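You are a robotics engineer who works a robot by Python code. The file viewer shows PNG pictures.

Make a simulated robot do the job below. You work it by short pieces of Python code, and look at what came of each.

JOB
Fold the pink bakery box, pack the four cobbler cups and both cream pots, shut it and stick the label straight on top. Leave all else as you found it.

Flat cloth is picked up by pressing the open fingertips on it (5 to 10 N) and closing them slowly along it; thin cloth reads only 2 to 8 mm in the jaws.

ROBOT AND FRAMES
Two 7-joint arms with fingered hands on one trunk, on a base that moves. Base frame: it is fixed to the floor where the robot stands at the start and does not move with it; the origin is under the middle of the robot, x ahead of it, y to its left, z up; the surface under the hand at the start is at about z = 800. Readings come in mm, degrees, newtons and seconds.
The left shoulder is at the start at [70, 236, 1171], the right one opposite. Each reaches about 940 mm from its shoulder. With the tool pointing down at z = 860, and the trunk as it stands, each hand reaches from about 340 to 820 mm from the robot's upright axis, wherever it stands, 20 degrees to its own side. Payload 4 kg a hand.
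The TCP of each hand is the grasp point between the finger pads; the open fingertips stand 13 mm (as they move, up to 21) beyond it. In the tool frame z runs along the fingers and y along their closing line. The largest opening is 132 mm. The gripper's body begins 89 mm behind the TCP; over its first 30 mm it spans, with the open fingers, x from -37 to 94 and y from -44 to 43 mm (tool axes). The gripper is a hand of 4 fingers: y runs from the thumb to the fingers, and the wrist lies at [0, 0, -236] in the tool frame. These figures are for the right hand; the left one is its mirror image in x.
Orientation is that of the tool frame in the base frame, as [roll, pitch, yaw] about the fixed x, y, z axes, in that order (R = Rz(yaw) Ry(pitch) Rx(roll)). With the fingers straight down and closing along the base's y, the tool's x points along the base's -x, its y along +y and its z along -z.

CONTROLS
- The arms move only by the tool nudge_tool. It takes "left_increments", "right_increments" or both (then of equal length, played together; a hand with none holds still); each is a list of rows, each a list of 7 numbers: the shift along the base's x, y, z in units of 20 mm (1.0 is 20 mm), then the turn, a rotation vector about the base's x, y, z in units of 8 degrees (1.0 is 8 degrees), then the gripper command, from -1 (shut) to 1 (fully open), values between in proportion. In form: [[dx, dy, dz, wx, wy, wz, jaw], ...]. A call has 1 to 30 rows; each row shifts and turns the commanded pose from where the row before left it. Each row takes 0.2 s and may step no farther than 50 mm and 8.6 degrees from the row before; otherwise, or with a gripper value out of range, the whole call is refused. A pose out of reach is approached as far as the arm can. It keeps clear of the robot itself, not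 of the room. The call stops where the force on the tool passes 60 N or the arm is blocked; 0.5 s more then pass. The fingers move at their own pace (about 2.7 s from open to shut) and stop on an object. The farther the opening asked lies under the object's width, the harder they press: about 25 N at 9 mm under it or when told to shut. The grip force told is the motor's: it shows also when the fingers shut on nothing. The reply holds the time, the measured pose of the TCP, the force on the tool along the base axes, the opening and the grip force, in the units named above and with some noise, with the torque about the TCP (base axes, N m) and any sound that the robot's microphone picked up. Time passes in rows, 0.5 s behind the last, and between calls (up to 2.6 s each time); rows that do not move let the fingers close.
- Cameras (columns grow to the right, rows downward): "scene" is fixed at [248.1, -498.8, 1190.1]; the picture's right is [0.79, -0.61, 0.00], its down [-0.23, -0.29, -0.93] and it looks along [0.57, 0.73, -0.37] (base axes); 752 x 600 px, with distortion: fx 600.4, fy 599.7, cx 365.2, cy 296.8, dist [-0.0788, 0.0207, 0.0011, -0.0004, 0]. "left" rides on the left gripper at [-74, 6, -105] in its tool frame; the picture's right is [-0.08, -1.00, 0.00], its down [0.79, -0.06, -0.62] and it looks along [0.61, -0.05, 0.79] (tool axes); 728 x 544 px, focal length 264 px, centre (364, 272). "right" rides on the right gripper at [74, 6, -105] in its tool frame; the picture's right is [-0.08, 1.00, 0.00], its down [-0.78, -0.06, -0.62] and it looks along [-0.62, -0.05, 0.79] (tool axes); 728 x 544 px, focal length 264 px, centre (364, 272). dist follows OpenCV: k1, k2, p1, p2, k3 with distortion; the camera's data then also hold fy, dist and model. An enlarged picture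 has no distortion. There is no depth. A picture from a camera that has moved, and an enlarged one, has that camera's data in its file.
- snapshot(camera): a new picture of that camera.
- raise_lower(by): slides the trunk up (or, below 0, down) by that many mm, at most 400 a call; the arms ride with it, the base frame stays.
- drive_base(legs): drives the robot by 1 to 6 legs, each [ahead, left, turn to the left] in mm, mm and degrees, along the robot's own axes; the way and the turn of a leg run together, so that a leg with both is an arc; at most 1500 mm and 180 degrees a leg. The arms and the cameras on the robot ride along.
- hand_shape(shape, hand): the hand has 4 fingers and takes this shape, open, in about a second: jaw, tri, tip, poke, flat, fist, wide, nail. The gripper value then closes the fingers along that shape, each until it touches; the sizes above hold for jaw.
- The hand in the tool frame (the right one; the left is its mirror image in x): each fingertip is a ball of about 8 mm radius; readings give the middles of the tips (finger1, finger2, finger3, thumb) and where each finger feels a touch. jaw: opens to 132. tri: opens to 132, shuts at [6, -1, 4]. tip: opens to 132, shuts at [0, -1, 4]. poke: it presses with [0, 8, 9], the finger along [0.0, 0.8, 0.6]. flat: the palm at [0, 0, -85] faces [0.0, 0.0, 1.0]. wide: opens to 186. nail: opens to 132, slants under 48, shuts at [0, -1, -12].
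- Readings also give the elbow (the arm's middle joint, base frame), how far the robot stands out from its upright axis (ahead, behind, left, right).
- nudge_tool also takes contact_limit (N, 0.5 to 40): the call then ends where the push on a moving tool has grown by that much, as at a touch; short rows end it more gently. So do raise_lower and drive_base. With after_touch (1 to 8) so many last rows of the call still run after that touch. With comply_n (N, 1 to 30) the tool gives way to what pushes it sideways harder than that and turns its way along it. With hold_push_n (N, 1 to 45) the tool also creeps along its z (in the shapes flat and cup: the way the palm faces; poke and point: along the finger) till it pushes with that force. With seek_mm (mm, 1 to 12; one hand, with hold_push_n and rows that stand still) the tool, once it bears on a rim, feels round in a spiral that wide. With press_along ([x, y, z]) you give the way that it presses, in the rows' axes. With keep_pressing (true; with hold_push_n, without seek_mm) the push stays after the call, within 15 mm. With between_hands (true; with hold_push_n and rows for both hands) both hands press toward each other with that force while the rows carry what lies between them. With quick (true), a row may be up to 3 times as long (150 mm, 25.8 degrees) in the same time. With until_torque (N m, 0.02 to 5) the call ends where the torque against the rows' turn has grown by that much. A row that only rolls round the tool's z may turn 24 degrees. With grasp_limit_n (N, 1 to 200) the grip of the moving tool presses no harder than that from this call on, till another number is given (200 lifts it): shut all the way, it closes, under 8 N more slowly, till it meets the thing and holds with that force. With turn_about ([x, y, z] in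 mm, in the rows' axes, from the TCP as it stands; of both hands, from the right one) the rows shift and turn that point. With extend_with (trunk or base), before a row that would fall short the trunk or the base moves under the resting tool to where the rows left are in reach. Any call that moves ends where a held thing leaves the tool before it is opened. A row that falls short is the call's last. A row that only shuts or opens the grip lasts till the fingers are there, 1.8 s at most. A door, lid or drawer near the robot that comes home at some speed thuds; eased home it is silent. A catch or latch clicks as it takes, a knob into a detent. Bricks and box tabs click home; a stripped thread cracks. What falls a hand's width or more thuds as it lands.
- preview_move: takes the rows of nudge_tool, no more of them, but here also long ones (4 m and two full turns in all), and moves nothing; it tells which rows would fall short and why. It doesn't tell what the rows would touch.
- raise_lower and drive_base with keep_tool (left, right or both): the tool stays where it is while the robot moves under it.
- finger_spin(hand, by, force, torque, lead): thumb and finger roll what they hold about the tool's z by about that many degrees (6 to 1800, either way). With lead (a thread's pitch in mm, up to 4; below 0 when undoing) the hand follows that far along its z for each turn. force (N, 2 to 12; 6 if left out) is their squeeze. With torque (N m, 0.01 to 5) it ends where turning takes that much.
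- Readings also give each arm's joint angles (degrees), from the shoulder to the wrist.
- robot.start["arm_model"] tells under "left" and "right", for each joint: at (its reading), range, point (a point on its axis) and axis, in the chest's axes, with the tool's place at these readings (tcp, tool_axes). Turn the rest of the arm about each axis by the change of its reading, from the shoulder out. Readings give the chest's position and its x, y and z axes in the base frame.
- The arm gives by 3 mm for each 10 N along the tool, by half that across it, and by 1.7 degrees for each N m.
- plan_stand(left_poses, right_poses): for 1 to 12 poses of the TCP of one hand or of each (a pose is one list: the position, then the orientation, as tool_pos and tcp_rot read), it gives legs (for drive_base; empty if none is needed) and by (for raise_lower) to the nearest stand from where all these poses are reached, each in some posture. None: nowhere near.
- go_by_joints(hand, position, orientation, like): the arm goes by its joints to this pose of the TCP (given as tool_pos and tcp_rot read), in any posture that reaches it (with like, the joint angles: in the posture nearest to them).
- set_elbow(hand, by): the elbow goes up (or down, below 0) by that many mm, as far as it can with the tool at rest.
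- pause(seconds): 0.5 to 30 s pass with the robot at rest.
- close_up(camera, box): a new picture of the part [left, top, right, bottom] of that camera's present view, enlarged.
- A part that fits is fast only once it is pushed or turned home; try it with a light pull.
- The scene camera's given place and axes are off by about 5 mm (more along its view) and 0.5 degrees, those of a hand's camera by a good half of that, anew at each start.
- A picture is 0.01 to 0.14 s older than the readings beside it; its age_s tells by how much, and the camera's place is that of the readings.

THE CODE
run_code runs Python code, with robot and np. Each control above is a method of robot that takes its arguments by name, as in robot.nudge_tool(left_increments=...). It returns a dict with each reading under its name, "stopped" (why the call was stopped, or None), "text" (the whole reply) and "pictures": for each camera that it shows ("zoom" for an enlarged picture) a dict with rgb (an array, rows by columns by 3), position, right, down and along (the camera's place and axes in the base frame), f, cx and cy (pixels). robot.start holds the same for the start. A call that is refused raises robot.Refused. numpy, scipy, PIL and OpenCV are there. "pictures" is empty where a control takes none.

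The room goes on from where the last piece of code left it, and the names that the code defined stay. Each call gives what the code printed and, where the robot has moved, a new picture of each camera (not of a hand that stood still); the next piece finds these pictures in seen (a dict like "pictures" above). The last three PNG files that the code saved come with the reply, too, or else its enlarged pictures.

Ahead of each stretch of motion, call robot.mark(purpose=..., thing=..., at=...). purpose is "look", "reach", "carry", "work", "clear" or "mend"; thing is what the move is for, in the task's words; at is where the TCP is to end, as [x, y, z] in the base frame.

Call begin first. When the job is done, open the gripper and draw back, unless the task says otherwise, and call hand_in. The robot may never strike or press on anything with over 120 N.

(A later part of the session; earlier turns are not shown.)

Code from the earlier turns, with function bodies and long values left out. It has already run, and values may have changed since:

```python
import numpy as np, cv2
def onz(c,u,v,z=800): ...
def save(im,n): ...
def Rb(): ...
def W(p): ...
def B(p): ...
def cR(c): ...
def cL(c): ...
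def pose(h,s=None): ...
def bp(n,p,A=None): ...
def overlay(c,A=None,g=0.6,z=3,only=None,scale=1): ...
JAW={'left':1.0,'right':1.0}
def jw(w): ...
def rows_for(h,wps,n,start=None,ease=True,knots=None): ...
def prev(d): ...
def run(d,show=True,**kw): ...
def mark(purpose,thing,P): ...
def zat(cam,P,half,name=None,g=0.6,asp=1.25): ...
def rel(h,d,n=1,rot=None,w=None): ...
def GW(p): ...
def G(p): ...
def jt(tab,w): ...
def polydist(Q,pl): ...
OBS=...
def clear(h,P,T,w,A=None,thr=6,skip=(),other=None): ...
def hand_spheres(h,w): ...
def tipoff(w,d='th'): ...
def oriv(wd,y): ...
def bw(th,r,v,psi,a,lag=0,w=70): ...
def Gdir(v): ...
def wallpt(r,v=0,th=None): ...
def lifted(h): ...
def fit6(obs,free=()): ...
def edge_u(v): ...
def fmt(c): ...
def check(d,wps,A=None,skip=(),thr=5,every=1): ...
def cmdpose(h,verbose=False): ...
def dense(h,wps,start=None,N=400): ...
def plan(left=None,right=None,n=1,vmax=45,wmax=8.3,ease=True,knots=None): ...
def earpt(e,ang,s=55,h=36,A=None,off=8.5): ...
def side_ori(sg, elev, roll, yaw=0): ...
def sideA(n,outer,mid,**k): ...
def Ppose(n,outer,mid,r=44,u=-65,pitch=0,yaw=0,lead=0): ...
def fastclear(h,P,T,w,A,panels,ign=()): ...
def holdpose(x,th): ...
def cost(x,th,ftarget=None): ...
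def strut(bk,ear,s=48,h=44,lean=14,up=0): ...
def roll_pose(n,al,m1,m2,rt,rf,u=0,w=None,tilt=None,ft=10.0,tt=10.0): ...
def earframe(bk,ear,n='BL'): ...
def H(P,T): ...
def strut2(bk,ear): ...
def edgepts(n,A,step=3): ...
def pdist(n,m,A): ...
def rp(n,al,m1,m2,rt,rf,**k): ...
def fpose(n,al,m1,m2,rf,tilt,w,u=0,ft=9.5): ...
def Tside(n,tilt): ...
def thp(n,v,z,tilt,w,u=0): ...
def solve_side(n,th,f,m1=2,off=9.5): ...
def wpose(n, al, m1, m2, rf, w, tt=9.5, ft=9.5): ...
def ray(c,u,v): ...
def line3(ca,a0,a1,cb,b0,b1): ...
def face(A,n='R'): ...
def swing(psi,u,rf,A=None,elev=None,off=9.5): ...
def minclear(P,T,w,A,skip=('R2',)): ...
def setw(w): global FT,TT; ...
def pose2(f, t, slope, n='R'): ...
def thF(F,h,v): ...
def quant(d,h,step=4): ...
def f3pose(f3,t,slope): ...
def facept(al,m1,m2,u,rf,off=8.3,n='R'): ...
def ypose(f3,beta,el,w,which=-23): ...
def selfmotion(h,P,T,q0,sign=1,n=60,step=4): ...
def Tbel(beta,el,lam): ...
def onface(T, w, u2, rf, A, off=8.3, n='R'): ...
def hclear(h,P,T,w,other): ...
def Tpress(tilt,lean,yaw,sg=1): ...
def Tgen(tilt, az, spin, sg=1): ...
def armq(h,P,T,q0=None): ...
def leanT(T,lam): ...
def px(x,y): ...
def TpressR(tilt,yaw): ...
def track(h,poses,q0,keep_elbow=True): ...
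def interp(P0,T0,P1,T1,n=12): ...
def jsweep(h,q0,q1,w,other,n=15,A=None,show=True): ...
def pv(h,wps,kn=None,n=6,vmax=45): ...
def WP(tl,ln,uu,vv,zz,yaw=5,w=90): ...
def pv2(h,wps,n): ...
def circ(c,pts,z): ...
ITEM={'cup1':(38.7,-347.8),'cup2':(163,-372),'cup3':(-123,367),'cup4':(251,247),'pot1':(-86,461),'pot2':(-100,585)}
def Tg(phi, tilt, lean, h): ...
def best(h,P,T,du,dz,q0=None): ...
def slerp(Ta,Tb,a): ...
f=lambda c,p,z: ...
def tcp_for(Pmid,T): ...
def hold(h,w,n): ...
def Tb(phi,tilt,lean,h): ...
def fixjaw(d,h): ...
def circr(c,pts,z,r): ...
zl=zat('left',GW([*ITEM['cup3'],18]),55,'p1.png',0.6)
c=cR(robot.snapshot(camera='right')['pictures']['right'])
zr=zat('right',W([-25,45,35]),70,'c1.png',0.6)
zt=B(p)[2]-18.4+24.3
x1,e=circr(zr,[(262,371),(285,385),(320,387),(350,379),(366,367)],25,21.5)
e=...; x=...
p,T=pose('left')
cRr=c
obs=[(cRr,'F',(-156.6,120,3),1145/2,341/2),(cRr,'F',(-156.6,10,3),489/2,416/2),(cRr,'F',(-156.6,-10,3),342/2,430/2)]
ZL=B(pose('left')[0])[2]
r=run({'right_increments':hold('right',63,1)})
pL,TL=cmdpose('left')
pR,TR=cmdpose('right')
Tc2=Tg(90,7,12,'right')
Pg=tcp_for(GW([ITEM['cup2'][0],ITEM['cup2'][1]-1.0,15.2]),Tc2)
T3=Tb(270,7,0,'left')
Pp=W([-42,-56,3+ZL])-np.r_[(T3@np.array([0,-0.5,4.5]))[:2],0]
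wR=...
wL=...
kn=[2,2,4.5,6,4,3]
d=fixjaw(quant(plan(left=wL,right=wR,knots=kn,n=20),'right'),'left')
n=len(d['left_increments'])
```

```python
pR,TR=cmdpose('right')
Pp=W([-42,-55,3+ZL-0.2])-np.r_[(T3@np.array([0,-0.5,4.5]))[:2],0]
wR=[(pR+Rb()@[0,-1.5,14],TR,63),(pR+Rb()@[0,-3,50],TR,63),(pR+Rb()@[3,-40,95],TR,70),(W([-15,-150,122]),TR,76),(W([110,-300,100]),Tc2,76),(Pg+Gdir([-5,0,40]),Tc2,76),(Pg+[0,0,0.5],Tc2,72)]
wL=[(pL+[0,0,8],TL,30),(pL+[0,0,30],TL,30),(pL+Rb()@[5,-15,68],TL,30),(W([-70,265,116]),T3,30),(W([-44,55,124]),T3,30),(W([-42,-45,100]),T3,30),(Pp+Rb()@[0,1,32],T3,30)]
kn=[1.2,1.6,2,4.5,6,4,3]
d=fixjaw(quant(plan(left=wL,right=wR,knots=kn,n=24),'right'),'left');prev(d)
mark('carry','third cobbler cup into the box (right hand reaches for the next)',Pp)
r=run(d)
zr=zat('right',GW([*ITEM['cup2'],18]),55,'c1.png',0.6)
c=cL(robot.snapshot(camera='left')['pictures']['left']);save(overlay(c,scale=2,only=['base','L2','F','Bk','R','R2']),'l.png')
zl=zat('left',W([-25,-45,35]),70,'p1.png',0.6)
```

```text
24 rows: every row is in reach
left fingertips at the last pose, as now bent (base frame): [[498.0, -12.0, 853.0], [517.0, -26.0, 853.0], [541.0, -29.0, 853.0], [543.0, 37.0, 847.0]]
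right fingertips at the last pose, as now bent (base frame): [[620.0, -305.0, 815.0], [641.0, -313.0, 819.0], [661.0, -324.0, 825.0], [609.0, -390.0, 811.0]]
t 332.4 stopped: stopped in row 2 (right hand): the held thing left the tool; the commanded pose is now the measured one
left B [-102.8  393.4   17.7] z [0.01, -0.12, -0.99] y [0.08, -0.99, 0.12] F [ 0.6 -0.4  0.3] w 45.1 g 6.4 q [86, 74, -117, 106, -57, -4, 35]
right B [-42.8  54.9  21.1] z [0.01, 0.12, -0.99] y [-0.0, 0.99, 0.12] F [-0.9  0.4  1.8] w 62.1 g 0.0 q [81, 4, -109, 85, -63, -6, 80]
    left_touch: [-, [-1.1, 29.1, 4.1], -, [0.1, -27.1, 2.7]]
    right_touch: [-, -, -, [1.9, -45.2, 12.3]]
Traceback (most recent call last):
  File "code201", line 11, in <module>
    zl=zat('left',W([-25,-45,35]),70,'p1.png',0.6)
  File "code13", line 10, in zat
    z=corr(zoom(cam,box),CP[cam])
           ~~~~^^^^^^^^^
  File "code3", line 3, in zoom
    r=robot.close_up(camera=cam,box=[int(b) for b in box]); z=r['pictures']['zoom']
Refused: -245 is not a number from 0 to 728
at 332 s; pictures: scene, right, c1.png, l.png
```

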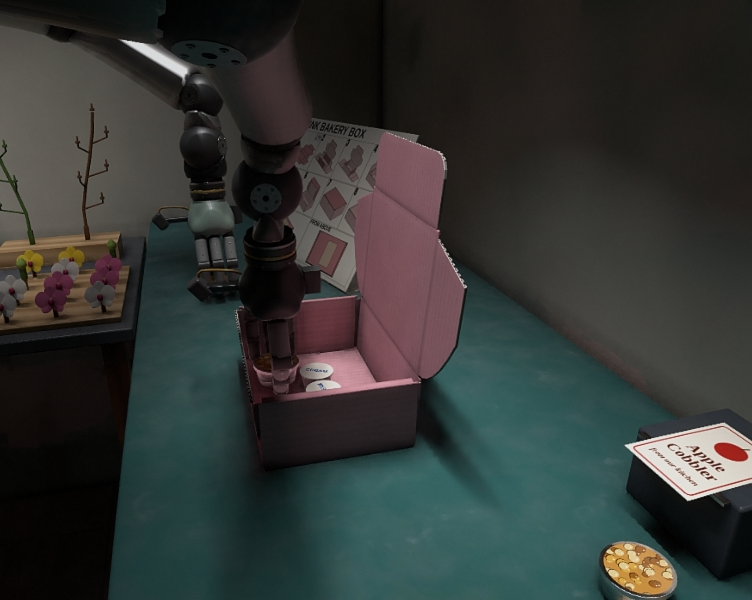

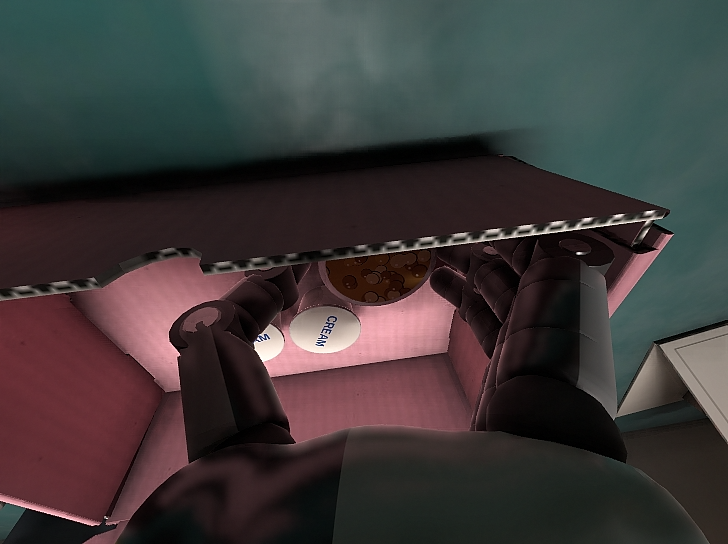

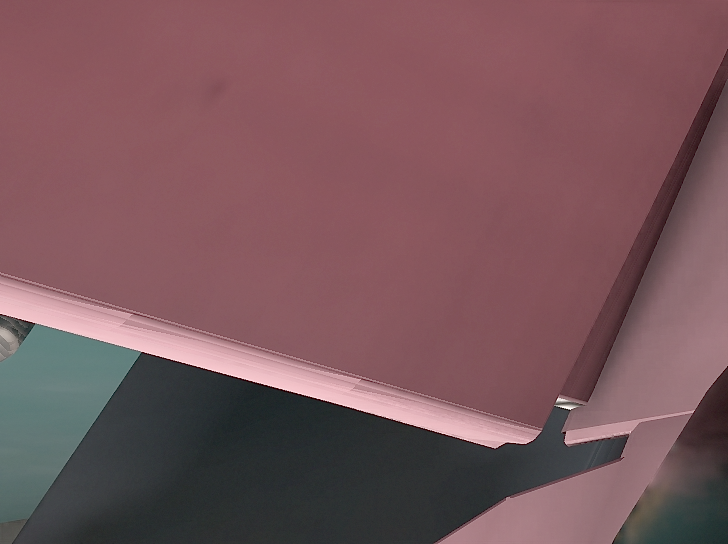

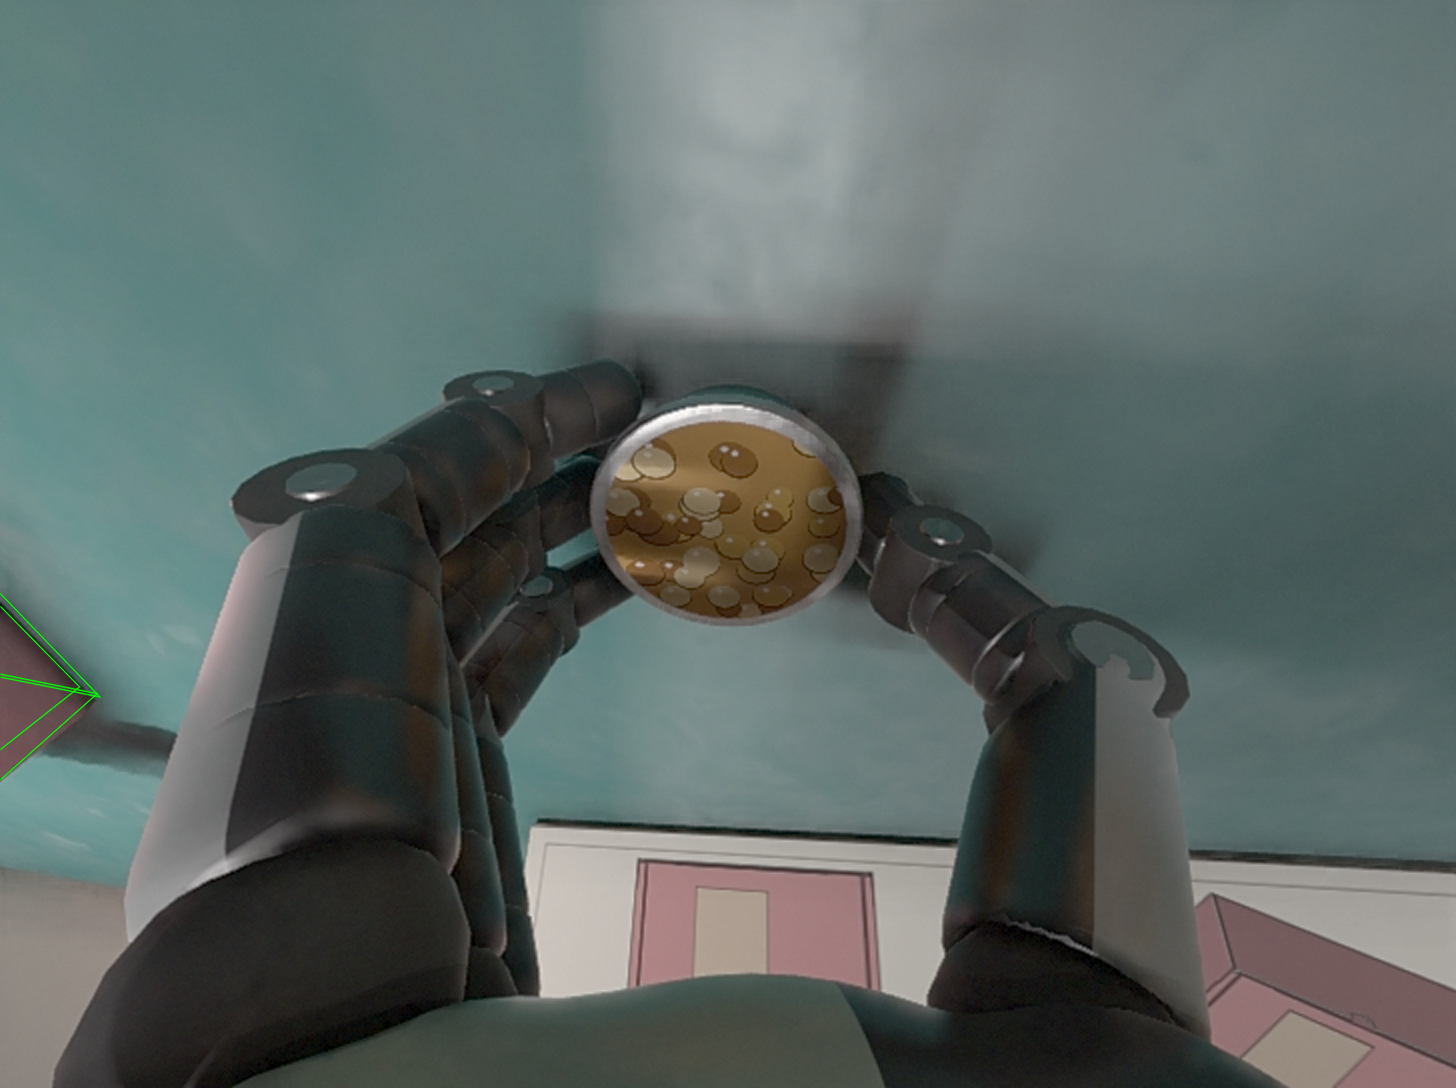

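```python
JAW['right']=jw(63);ZL=18.2
pL,TL=cmdpose('left');pR,TR=cmdpose('right')
Pp=W([-42,-55,3+ZL])-np.r_[(T3@np.array([0,-0.5,4.5]))[:2],0]
wR=[(pR+Rb()@[0,-0.3,16],TR,63),(pR+Rb()@[0,-1.5,52],TR,63),(pR+Rb()@[3,-40,97],TR,70),(W([-15,-150,122]),TR,76),(W([110,-300,100]),Tc2,76),(Pg+Gdir([-5,0,40]),Tc2,76),(Pg+[0,0,0.5],Tc2,72)]
wL=[(pL+[0,0,8],TL,30),(pL+[0,0,30],TL,30),(pL+Rb()@[5,-15,68],TL,30),(W([-70,265,116]),T3,30),(W([-44,55,124]),T3,30),(W([-42,-45,100]),T3,30),(Pp+Rb()@[0,1,32],T3,30)]
d=fixjaw(quant(plan(left=wL,right=wR,knots=kn,n=24),'right'),'left');prev(d)
r=run(d)
if not r['stopped']:
    zr=zat('right',GW([*ITEM['cup2'],18]),55,'c1.png',0.6)
    c=cL(robot.snapshot(camera='left')['pictures']['left']);save(overlay(c,scale=2,only=['base','L2','F','Bk','R','R2']),'l.png')
    zl=zat('left',W([-25,-45,35]),70,'p1.png',0.6)
```

```text
24 rows: every row is in reach
left fingertips at the last pose, as now bent (base frame): [[498.0, -12.0, 852.0], [517.0, -26.0, 851.0], [540.0, -29.0, 852.0], [542.0, 35.0, 845.0]]
right fingertips at the last pose, as now bent (base frame): [[619.0, -306.0, 816.0], [640.0, -315.0, 820.0], [661.0, -324.0, 825.0], [610.0, -388.0, 813.0]]
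t 338.4 stopped: None
left B [-40.3 -53.5  54.1] z [0.0, -0.12, -0.99] y [0.01, -0.99, 0.12] F [ 0.4 -0.6 -0.2] w 45.7 g 6.3 q [84, 9, -106, 92, -66, -6, 82]
right B [ 180.9 -348.3   19.2] z [0.2, 0.11, -0.97] y [-0.0, 0.99, 0.11] F [0.6 0.4 1.1] w 71.5 g 0.1 q [82, 35, -113, 55, -50, 11, 27]
    left_touch: [-, [-0.6, 27.4, 3.4], -, [0.9, -26.6, 2.4]]
at 338 s; pictures: scene, right, left, c1.png, l.png, p1.png
```

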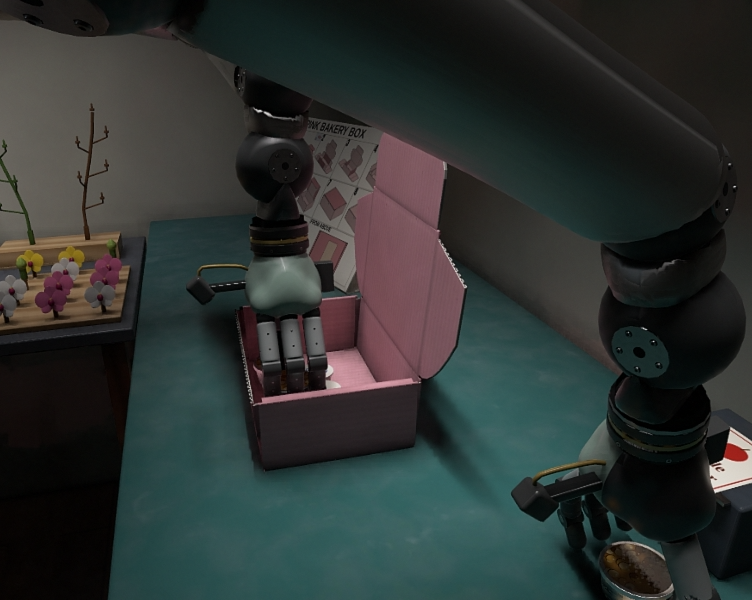

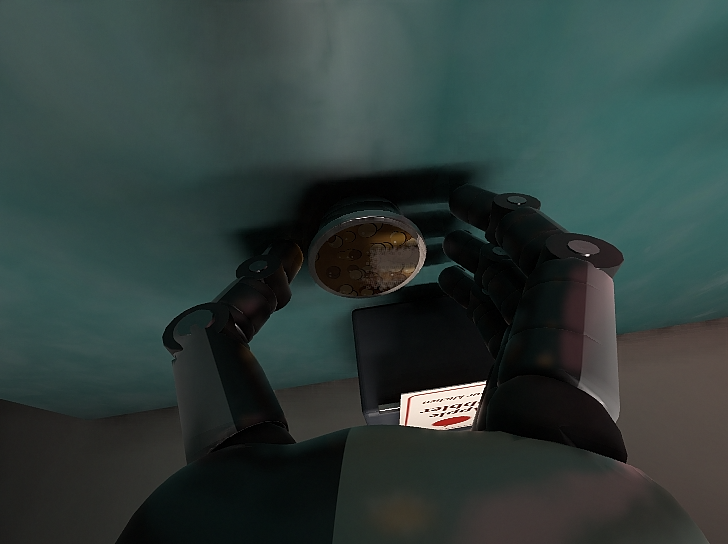

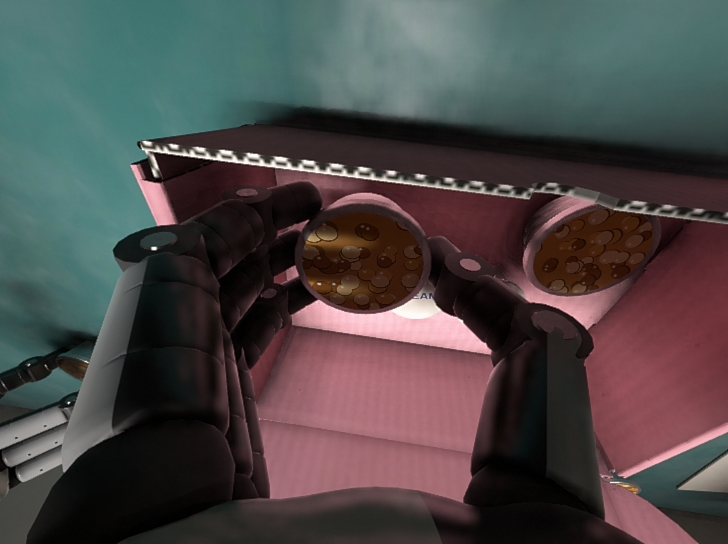

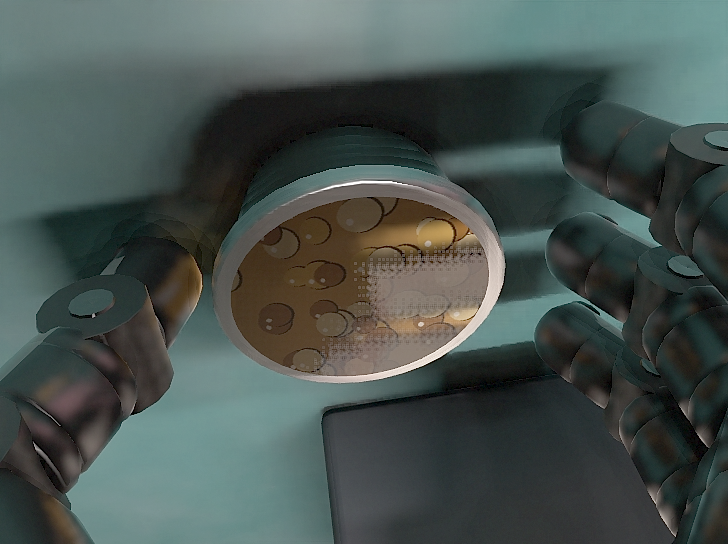

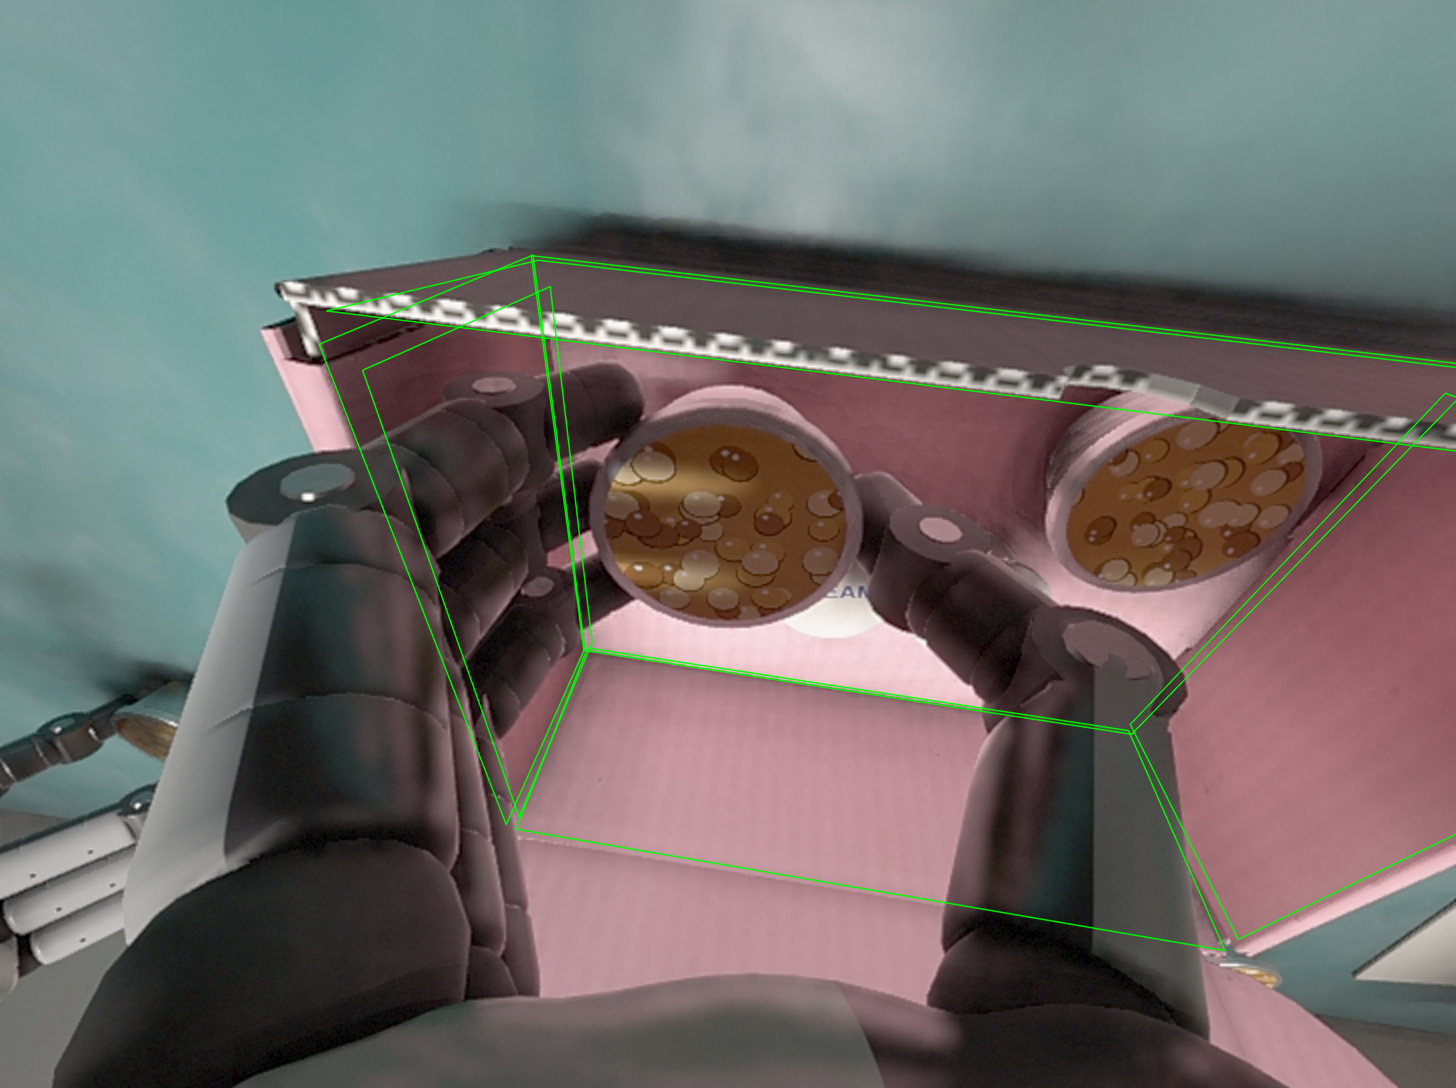

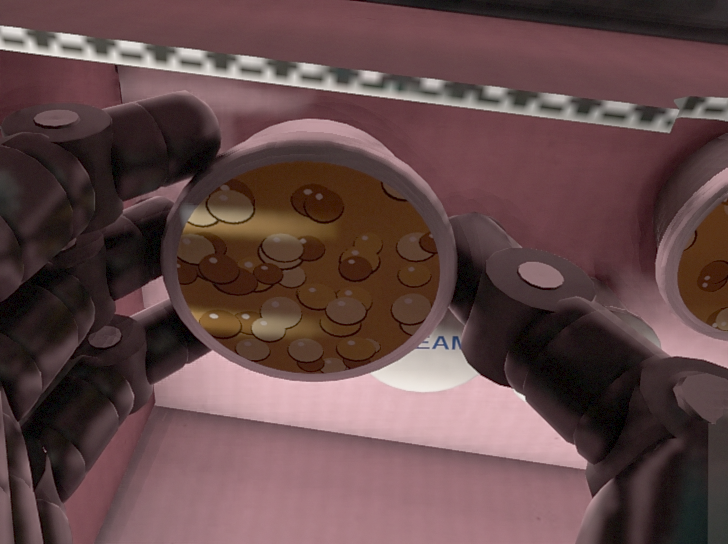

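```python
for (u,v),nm in[((291,302),'fwR -120'),((1060,398),'notch -10'),((1232,418),'notch 10'),((1228,945),'back left top')]:
    print(nm,B(onz(c,u/2,v/2,878.5)))
print('floor BR',B(onz(zl,155,407,803)))
p,T=pose('left');zt=B(p)[2]-ZL+24.3
x,e=circ(zl,[(163,255),(182,195),(235,154),(305,141),(378,155),(433,197),(455,262),(437,322),(385,366),(312,381),(240,365),(184,320)],zt);print('cup3',B(np.r_[x[:2],800+zt]),x[2],e)
x1,e=circr(zl,[(370,374),(390,387),(420,392),(450,388),(474,376)],25,21.5);print('pot1',B(x1),e)
x,e=circ(c,np.array([(1050,520),(1075,465),(1130,425),(1290,430),(1320,470),(1295,530),(1235,575),(1160,591),(1090,577)])/2,27.3);print('cup1',B(np.r_[x[:2],827]),x[2],e)
x,e=circ(zr,[(215,292),(235,245),(290,202),(370,181),(445,190),(492,222),(505,262),(485,315),(425,362),(345,383),(275,372),(230,338)],24.3);p,T=pose('right');print('cup2 in tool',T.T@(np.r_[x[:2],815]-p),x[2],G(np.r_[x[:2],800]))
```

```text
fwR -120 [ -85.1 -125.2   78.5]
notch -10 [-85.  -11.4  78.5]
notch 10 [-85.2  11.8  78.5]
back left top [ 84.  119.5  78.5]
floor BR [  81.6 -121.     3. ]
cup3 [-39.4 -58.5  60.2] 30.381399365987374 1.063566760177789
pot1 [  4.6 -24.4  25. ] 0.4064363822316146
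cup1 [-42.7  55.9  27. ] 29.45300685284823 2.6949786052791644
cup2 in tool [ 0.2 -1.5  4.1] 28.21639091429719 [ 163.4 -373.5    0. ]
at 338 s; pictures: none, as the robot has not moved
```

```python
d={'left_increments':rel('left',[-1.2,-0.5,-20],2)+rel('left',[0,0,-8],1)+rel('left',[0,0,-4.0],1)+rel('left',[0,0,0],1),
   'right_increments':hold('right',30,5)}
r=run(d,grasp_limit_n=6);ZR=B(pose('right')[0])[2]
mark('clear','third cobbler cup',pose('left')[0]+[0,0,100])
r=run({'left_increments':hold('left',61,1)});print(r['left_fingertips'],r['right_fingertips'])
```

```text
t 339.9 stopped: None
left B [-41.8 -53.4  22.1] z [0.0, -0.12, -0.99] y [0.01, -0.99, 0.12] F [0.2 0.6 0.3] w 45.7 g 5.6 q [82, 9, -107, 89, -64, -7, 80]
right B [ 180.6 -348.4   19.4] z [0.2, 0.11, -0.97] y [-0.0, 0.99, 0.12] F [ 0.8 -0.7  0.9] w 47.6 g 6.3 q [84, 35, -113, 56, -51, 11, 27]
    left_touch: [-, [-0.5, 27.7, 4.4], -, [1.1, -27.0, 4.4]]
    right_touch: [-, [-0.1, 30.8, 3.3], [-17.9, 22.8, 4.6], [-0.5, -26.3, 1.5]]
t 341.6 stopped: None
left B [-42.  -53.2  22.6] z [0.0, -0.12, -0.99] y [0.0, -0.99, 0.12] F [0.5 0.9 2.6] w 63.8 g 6.1 q [82, 9, -107, 89, -64, -7, 80]
right B [ 180.7 -348.5   19.5] z [0.2, 0.11, -0.97] y [-0.0, 0.99, 0.12] F [ 0.1 -0.3 -0.1] w 47.5 g 6.2 q [84, 35, -113, 56, -51, 11, 27]
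    left_touch: [-, -, -, [-0.2, -47.8, 12.3]]
    right_touch: [-, [-0.3, 29.1, 2.8], [-17.9, 22.6, 4.9], [-1.2, -25.7, 3.2]]
[[-22.3, 37.7, 4.8], [-0.3, 39.4, 4.9], [22.8, 38.0, 4.4], [0.4, -43.1, 3.3]] [[22.8, 28.2, 3.8], [-0.1, 35.5, 5.6], [-22.2, 29.3, 5.7], [0.3, -33.9, 3.4]]
at 342 s; pictures: scene, right, left
```

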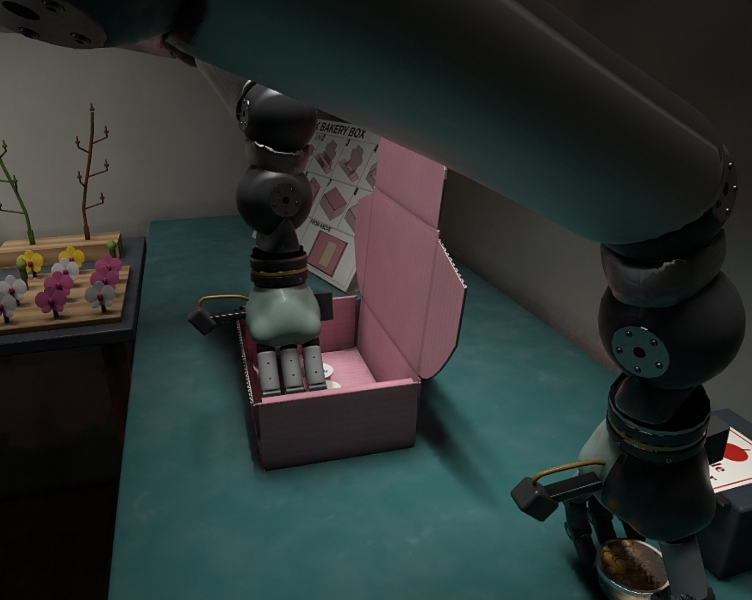

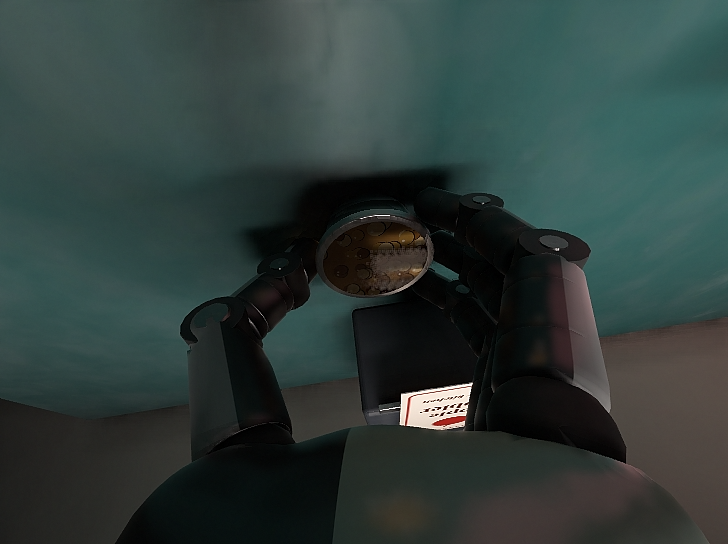

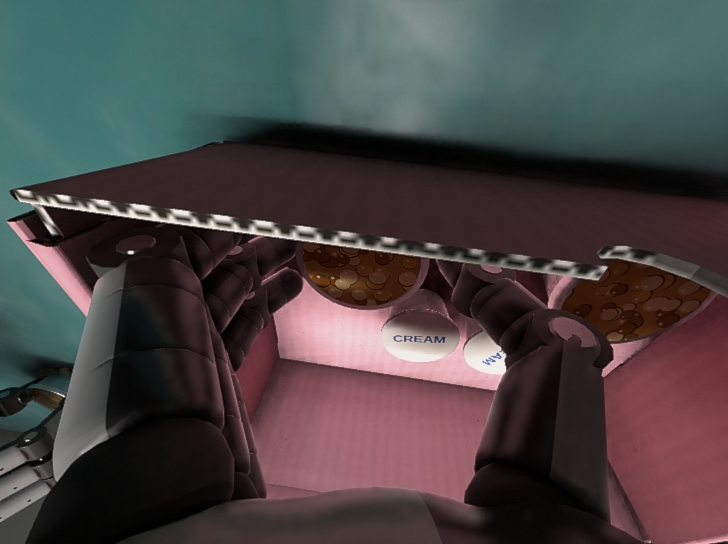

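```python
OBS['cup3']=(W([-41,-56,3]),28.7,24.3)
pL,TL=cmdpose('left');pR,TR=cmdpose('right')
Tc4=Tg(288,7,14,'left');Pg=tcp_for(GW([ITEM['cup4'][0]-0.3,ITEM['cup4'][1]+1.0,15.6]),Tc4)
T4=Tb(90,7,12,'right');Pp=W([48,55.5,3+ZR])-np.r_[(T4@np.array([0,0.3,4.5]))[:2],0]
print(B(Pp),B(Pg),clear('right',Pp,T4,62,thr=9,skip=('cup2','base','table')))
wL=[(pL+Rb()@[0,1.5,16],TL,68),(pL+Rb()@[0,3,52],TL,68),(pL+Rb()@[3,42,97],TL,72),(W([-20,170,122]),TL,76),(W([110,275,112]),slerp(TL,Tc4,0.8),76),(Pg+Gdir([-12,0,42]),Tc4,76),(Pg+[0,0,0.5],Tc4,72)]
wR=[(pR+Rb()@[-2,0,10],TR,30),(pR+Rb()@[-14,0,36],TR,30),(pR+Rb()@[-65,12,72],TR,30),(W([25,-240,120]),T4,30),(W([28,-55,126]),T4,30),(W([40,43,102]),T4,30),(Pp+Rb()@[-1,-1,32],T4,30)]
kn=[1.2,1.6,2.2,5,6,4.5,3]
d=fixjaw(quant(plan(left=wL,right=wR,knots=kn,n=24),'left'),'right');d['left_increments'][0][6]=d['left_increments'][1][6]=float(jw(68));prev(d)
check(d,{'left':wL,'right':wR,'knots':kn},thr=10,skip=('base','table','cup2'))
n=len(d['left_increments'])
for a,b,j in zip(rows_for('left',wL,n,knots=kn)[1],rows_for('right',wR,n,knots=kn)[1],d['left_increments']): print(B(a[0]).round(),B(b[0]).round(),round((j[6]+1)*66))
```

```text
[47.1 54.7 22.4] [269.  271.3  20.1] {'Bk': [(2.6, np.str_('f3tip')), (4.2, np.str_('f3dist')), (7.4, np.str_('f3mid'))], 'lid': [(6.3, np.str_('block'))], 'BL': [(5.4, np.str_('f1prox')), (6.0, np.str_('f2prox')), (6.4, np.str_('f1mid'))], 'L': [(8.7, np.str_('f1prox'))], 'L1': [(3.9, np.str_('f3prox')), (4.4, np.str_('f2prox')), (4.9, np.str_('f3mid'))], 'L2': [(1.2, np.str_('f1prox')), (1.8, np.str_('f2prox')), (2.2, np.str_('f1mid'))], 'table': [(5.2, np.str_('thtip')), (9.0, np.str_('f1tip'))]}
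24 rows: every row is in reach
left fingertips at the last pose, as now bent (base frame): [[917.0, 152.0, 815.0], [939.0, 150.0, 821.0], [961.0, 150.0, 826.0], [945.0, 231.0, 812.0]]
right fingertips at the last pose, as now bent (base frame): [[643.0, 107.0, 849.0], [666.0, 105.0, 853.0], [685.0, 90.0, 857.0], [640.0, 41.0, 847.0]]
0 {'left': {'F': (6.4, 'f1tip'), 'FR': (5.3, 'f1prox'), 'R': (8.6, 'f1prox'), 'R1': (2.7, 'f1prox'), 'R2': (1.1, 'f1prox'), 'table': (8.4, 'thtip'), 'cup3': (3.4, 'f2tip')}, 'right': {'table': (8.2, 'thtip')}}
1 {'left': {'F': (7.3, 'f1tip'), 'FR': (7.6, 'f1mid'), 'R1': (4.8, 'f1mid'), 'R2': (3.4, 'f1mid'), 'cup3': (6.8, 'f2tip')}}
2 {'left': {'F': (9.0, 'f1tip'), 'FR': (9.4, 'f1dist'), 'R1': (6.1, 'f1dist'), 'R2': (4.7, 'f1dist')}}
22 {'left': {'table': (9.0, 'thtip'), 'cup4': (6.6, 'f2tip')}, 'right': {'Bk': (8.4, 'f3tip')}}
23 {'left': {'table': (2.8, 'thtip'), 'cup4': (6.4, 'f2tip')}, 'right': {'Bk': (6.8, 'f3tip')}}
[-43. -54.  26.] [ 180. -349.   24.] 68
[-43. -53.  38.] [ 178. -349.   32.] 68
[-43. -52.  62.] [ 171. -349.   49.] 68
[-43. -47.  87.] [ 157. -348.   67.] 72
[-42. -27. 112.] [ 130. -342.   86.] 72
[-39.  -1. 119.] [ 105. -333.   97.] 72
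[-37.  36. 120.] [  80. -317.  105.] 72
[-33.  80. 121.] [  56. -297.  111.] 72
[-28. 124. 122.] [  36. -273.  116.] 72
[-22. 161. 122.] [  26. -248.  119.] 76
[-13. 187. 122.] [  25. -222.  121.] 76
[  3. 213. 121.] [  25. -190.  123.] 76
[ 26. 236. 120.] [  26. -156.  124.] 76
[ 52. 256. 118.] [  26. -120.  125.] 76
[ 80. 270. 115.] [ 27. -86. 126.] 76
[109. 275. 112.] [ 28. -56. 126.] 76
[143. 275. 106.] [ 30. -28. 124.] 76
[186. 273.  95.] [ 33.  -0. 120.] 76
[226. 272.  81.] [ 36.  24. 113.] 76
[253. 271.  67.] [ 39.  40. 105.] 76
[261. 271.  53.] [42. 47. 95.] 72
[267. 271.  39.] [44. 51. 78.] 72
[269. 271.  27.] [45. 53. 63.] 72
[269. 271.  21.] [46. 54. 54.] 72
at 342 s; pictures: scene
```

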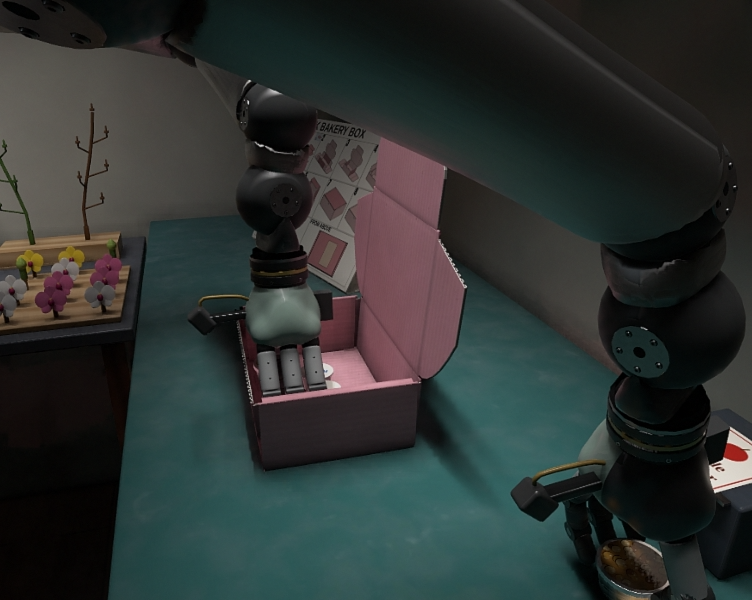

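```python
wL[3]=(W([-22,178,122]),TL,76);wL[4]=(W([105,290,112]),slerp(TL,Tc4,0.8),76)
d=fixjaw(quant(plan(left=wL,right=wR,knots=kn,n=24),'left'),'right');d['left_increments'][0][6]=d['left_increments'][1][6]=float(jw(68));prev(d)
mark('carry','second cobbler cup into the box (left hand reaches for the last)',Pp)
r=run(d)
if not r['stopped']:
    zl=zat('left',GW([*ITEM['cup4'],18]),55,'p1.png',0.6)
    c=cR(robot.snapshot(camera='right')['pictures']['right']);save(overlay(c,scale=2,only=['base','L2','F','Bk','L','R2']),'r.png')
    zr=zat('right',W([35,40,35]),70,'c1.png',0.6)
```

```text
26 rows: every row is in reach
left fingertips at the last pose, as now bent (base frame): [[917.0, 152.0, 815.0], [939.0, 150.0, 821.0], [961.0, 150.0, 826.0], [945.0, 231.0, 812.0]]
right fingertips at the last pose, as now bent (base frame): [[643.0, 108.0, 849.0], [666.0, 105.0, 853.0], [685.0, 90.0, 857.0], [640.0, 42.0, 847.0]]
t 347.9 stopped: None
left B [272.9 271.9  20.5] z [0.27, -0.03, -0.96] y [0.3, -0.95, 0.12] F [-0.1  0.4  3.9] w 72.7 g 0.1 q [77, 6, -141, 13, -38, 38, 58]
right B [45.8 54.5 54.7] z [0.2, 0.12, -0.97] y [-0.0, 0.99, 0.12] F [ 0.2 -0.1 -0.5] w 47.3 g 6.1 q [85, 4, -107, 80, -63, -12, 76]
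    left_touch: [-, -, -, [-5.2, -50.5, 14.0]]
    right_touch: [-, [0.6, 29.2, 2.5], [-17.8, 23.5, 4.3], [-1.1, -25.5, 1.6]]
at 348 s; pictures: scene, right, left, p1.png, r.png, c1.png
```

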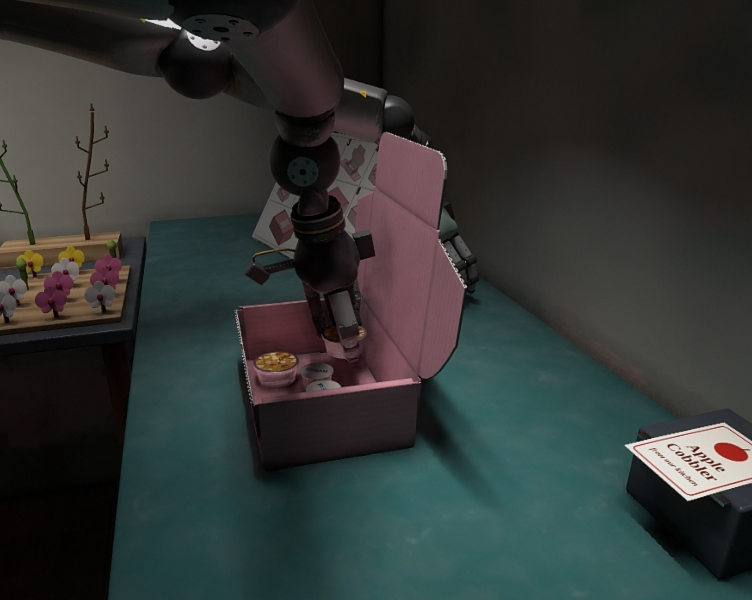

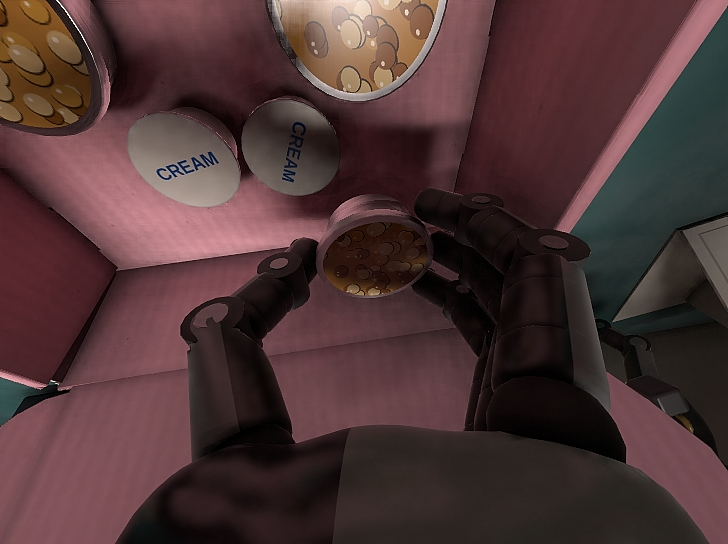

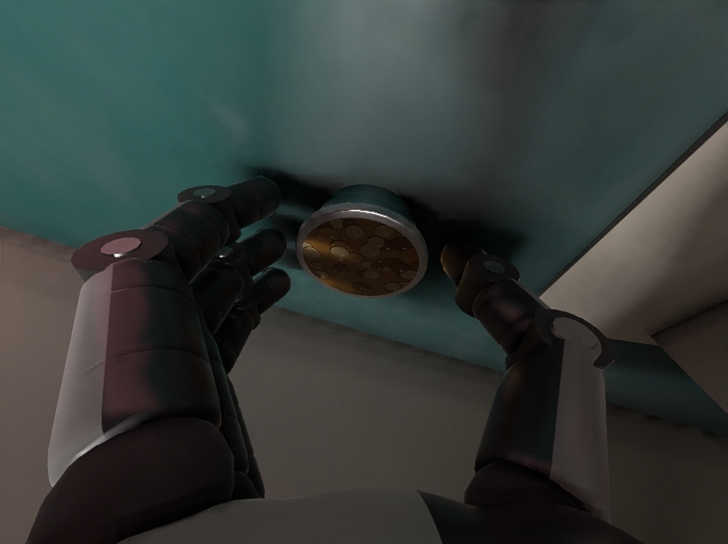

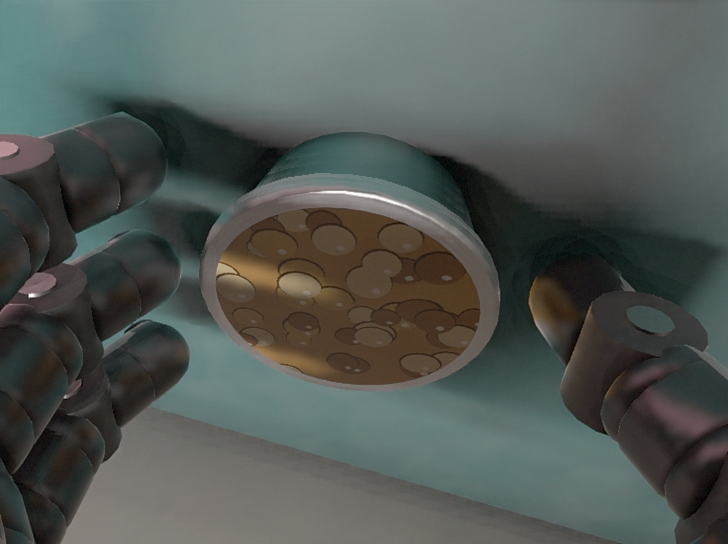

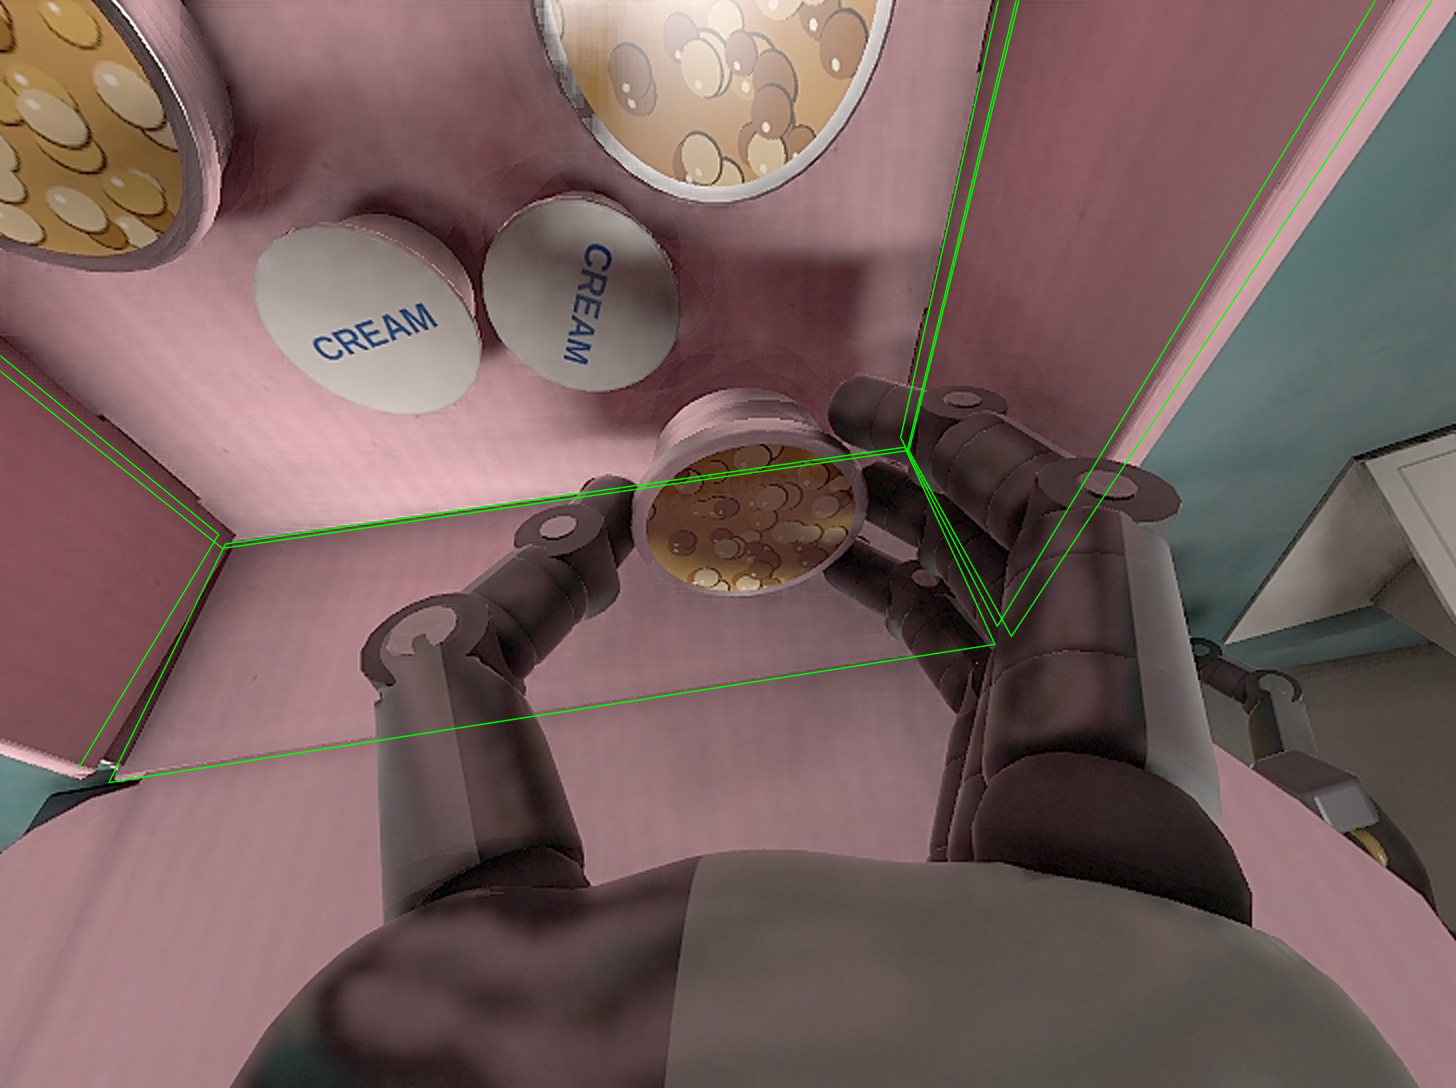

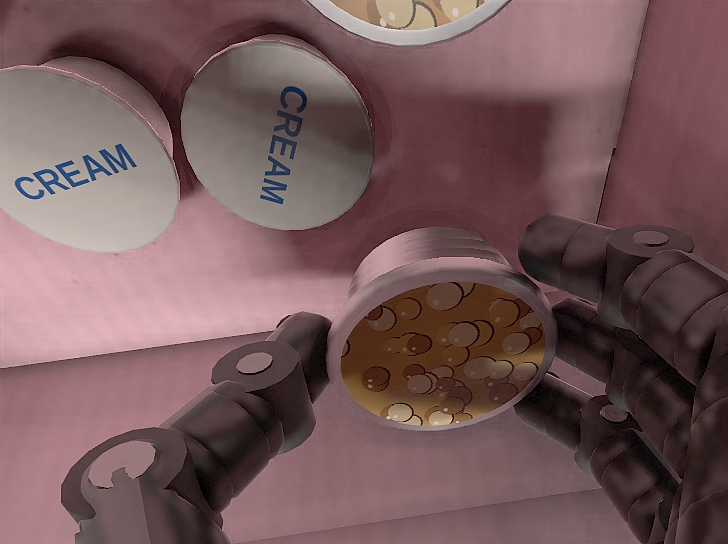

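```python
p,T=pose('right');zt=B(p)[2]-ZR+24.3
x,e=circ(zr,[(329,352),(345,312),(390,279),(450,267),(510,275),(545,300),(554,335),(535,380),(485,417),(425,430),(375,422),(340,392)],zt);print('cup2',B(np.r_[x[:2],800+zt]),x[2],e)
x,e=circ(zr,[(181,125),(195,80),(230,50),(275,41),(320,55),(358,95),(373,150),(360,198),(325,224),(290,230),(240,217),(198,178)],25);print('pot2',B(np.r_[x[:2],825]),x[2],e)
x,e=circ(c,np.array([(255,280),(275,240),(325,224),(400,245),(455,295),(482,360),(460,402),(415,414),(340,392),(280,340)])/2,25);print('pot1',B(np.r_[x[:2],825]),x[2],e)
print('back wall foot',B(onz(zr,0,368,803)),B(onz(zr,275,332,803)),'left foot',B(onz(zr,645,20,803)),B(onz(zr,616,148,803)))
x,e=circ(zl,[(203,268),(222,225),(270,196),(340,187),(420,203),(477,245),(498,300),(482,348),(435,381),(370,390),(295,375),(228,327)],24.3);p,T=pose('left');print('cup4 in tool',T.T@(np.r_[x[:2],815]-p),x[2],G(np.r_[x[:2],800]),G(p+T@[0,-1,4.5]))
```

```text
cup2 [45.2 55.9 59.6] 27.859329718319316 1.0691168328516945
pot2 [ 5.2 26.5 25. ] 20.904254911860537 0.499493235207062
pot1 [  4.5 -18.5  25. ] 20.710731938625848 0.8267264525606812
back wall foot [ 78.2 -94.    3. ] [79.7  2.6  3. ] left foot [ -4.3 117.    3. ] [ 27.4 116.9   3. ]
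cup4 in tool [-0.5  1.5  5.8] 29.662493575610448 [255.3 246.1   0. ] [254.6 248.6  16. ]
at 348 s; pictures: none, as the robot has not moved
```

```python
d={'right_increments':rel('right',[3,1.5,-18],2)+rel('right',[0,0,-9],1)+rel('right',[0,0,-4.4],1)+rel('right',[0,0,0],1),
   'left_increments':rel('left',[0,-0.5,1.3],1,w=66)+hold('left',30,4)}
r=run(d,grasp_limit_n=6);ZL=B(pose('left')[0])[2]
mark('clear','second cobbler cup',pose('right')[0]+[0,0,100])
r=run({'right_increments':hold('right',61,1)});print(r['left_fingertips'],r['right_fingertips'])
zs=zat('scene',W([10,20,25]),95,'in.png',0.7)
```

```text
t 349.5 stopped: None
left B [272.2 272.9  20.3] z [0.27, -0.04, -0.96] y [0.3, -0.95, 0.13] F [ 0.8 -1.1  1. ] w 48.2 g 5.7 q [78, 7, -141, 16, -37, 36, 59]
right B [48.1 56.  22.8] z [0.2, 0.12, -0.97] y [-0.0, 0.99, 0.12] F [-0.5 -0.2  1.4] w 47.3 g 5.8 q [82, 2, -108, 76, -60, -13, 73]
    left_touch: [-, -, [17.8, 23.5, 5.2], [-5.8, -37.3, 11.6]]
    right_touch: [-, [0.8, 28.7, 2.9], [-18.3, 23.2, 5.5], [-0.9, -26.7, 2.2]]
t 350.8 stopped: None
left B [273.4 271.9  18.8] z [0.27, -0.05, -0.96] y [0.3, -0.95, 0.13] F [ 0.8 -0.   0.5] w 47.5 g 5.9 q [78, 7, -141, 16, -37, 36, 59]
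right B [48.  56.  22.5] z [0.2, 0.12, -0.97] y [-0.0, 0.99, 0.12] F [ 0.1  0.4 -0.2] w 61.1 g 0.0 q [82, 3, -108, 76, -60, -13, 73]
    left_touch: [-, [1.1, 30.8, 3.0], [18.4, 24.1, 5.2], [0.0, -25.4, 2.1]]
[[-22.5, 27.9, 4.7], [-0.1, 35.9, 4.6], [23.4, 28.9, 4.7], [0.1, -32.1, 2.3]] [[23.1, 38.2, 5.5], [-0.1, 39.7, 5.7], [-23.0, 37.1, 5.0], [-0.1, -40.2, 2.9]]
at 351 s; pictures: scene, right, left, in.png
```

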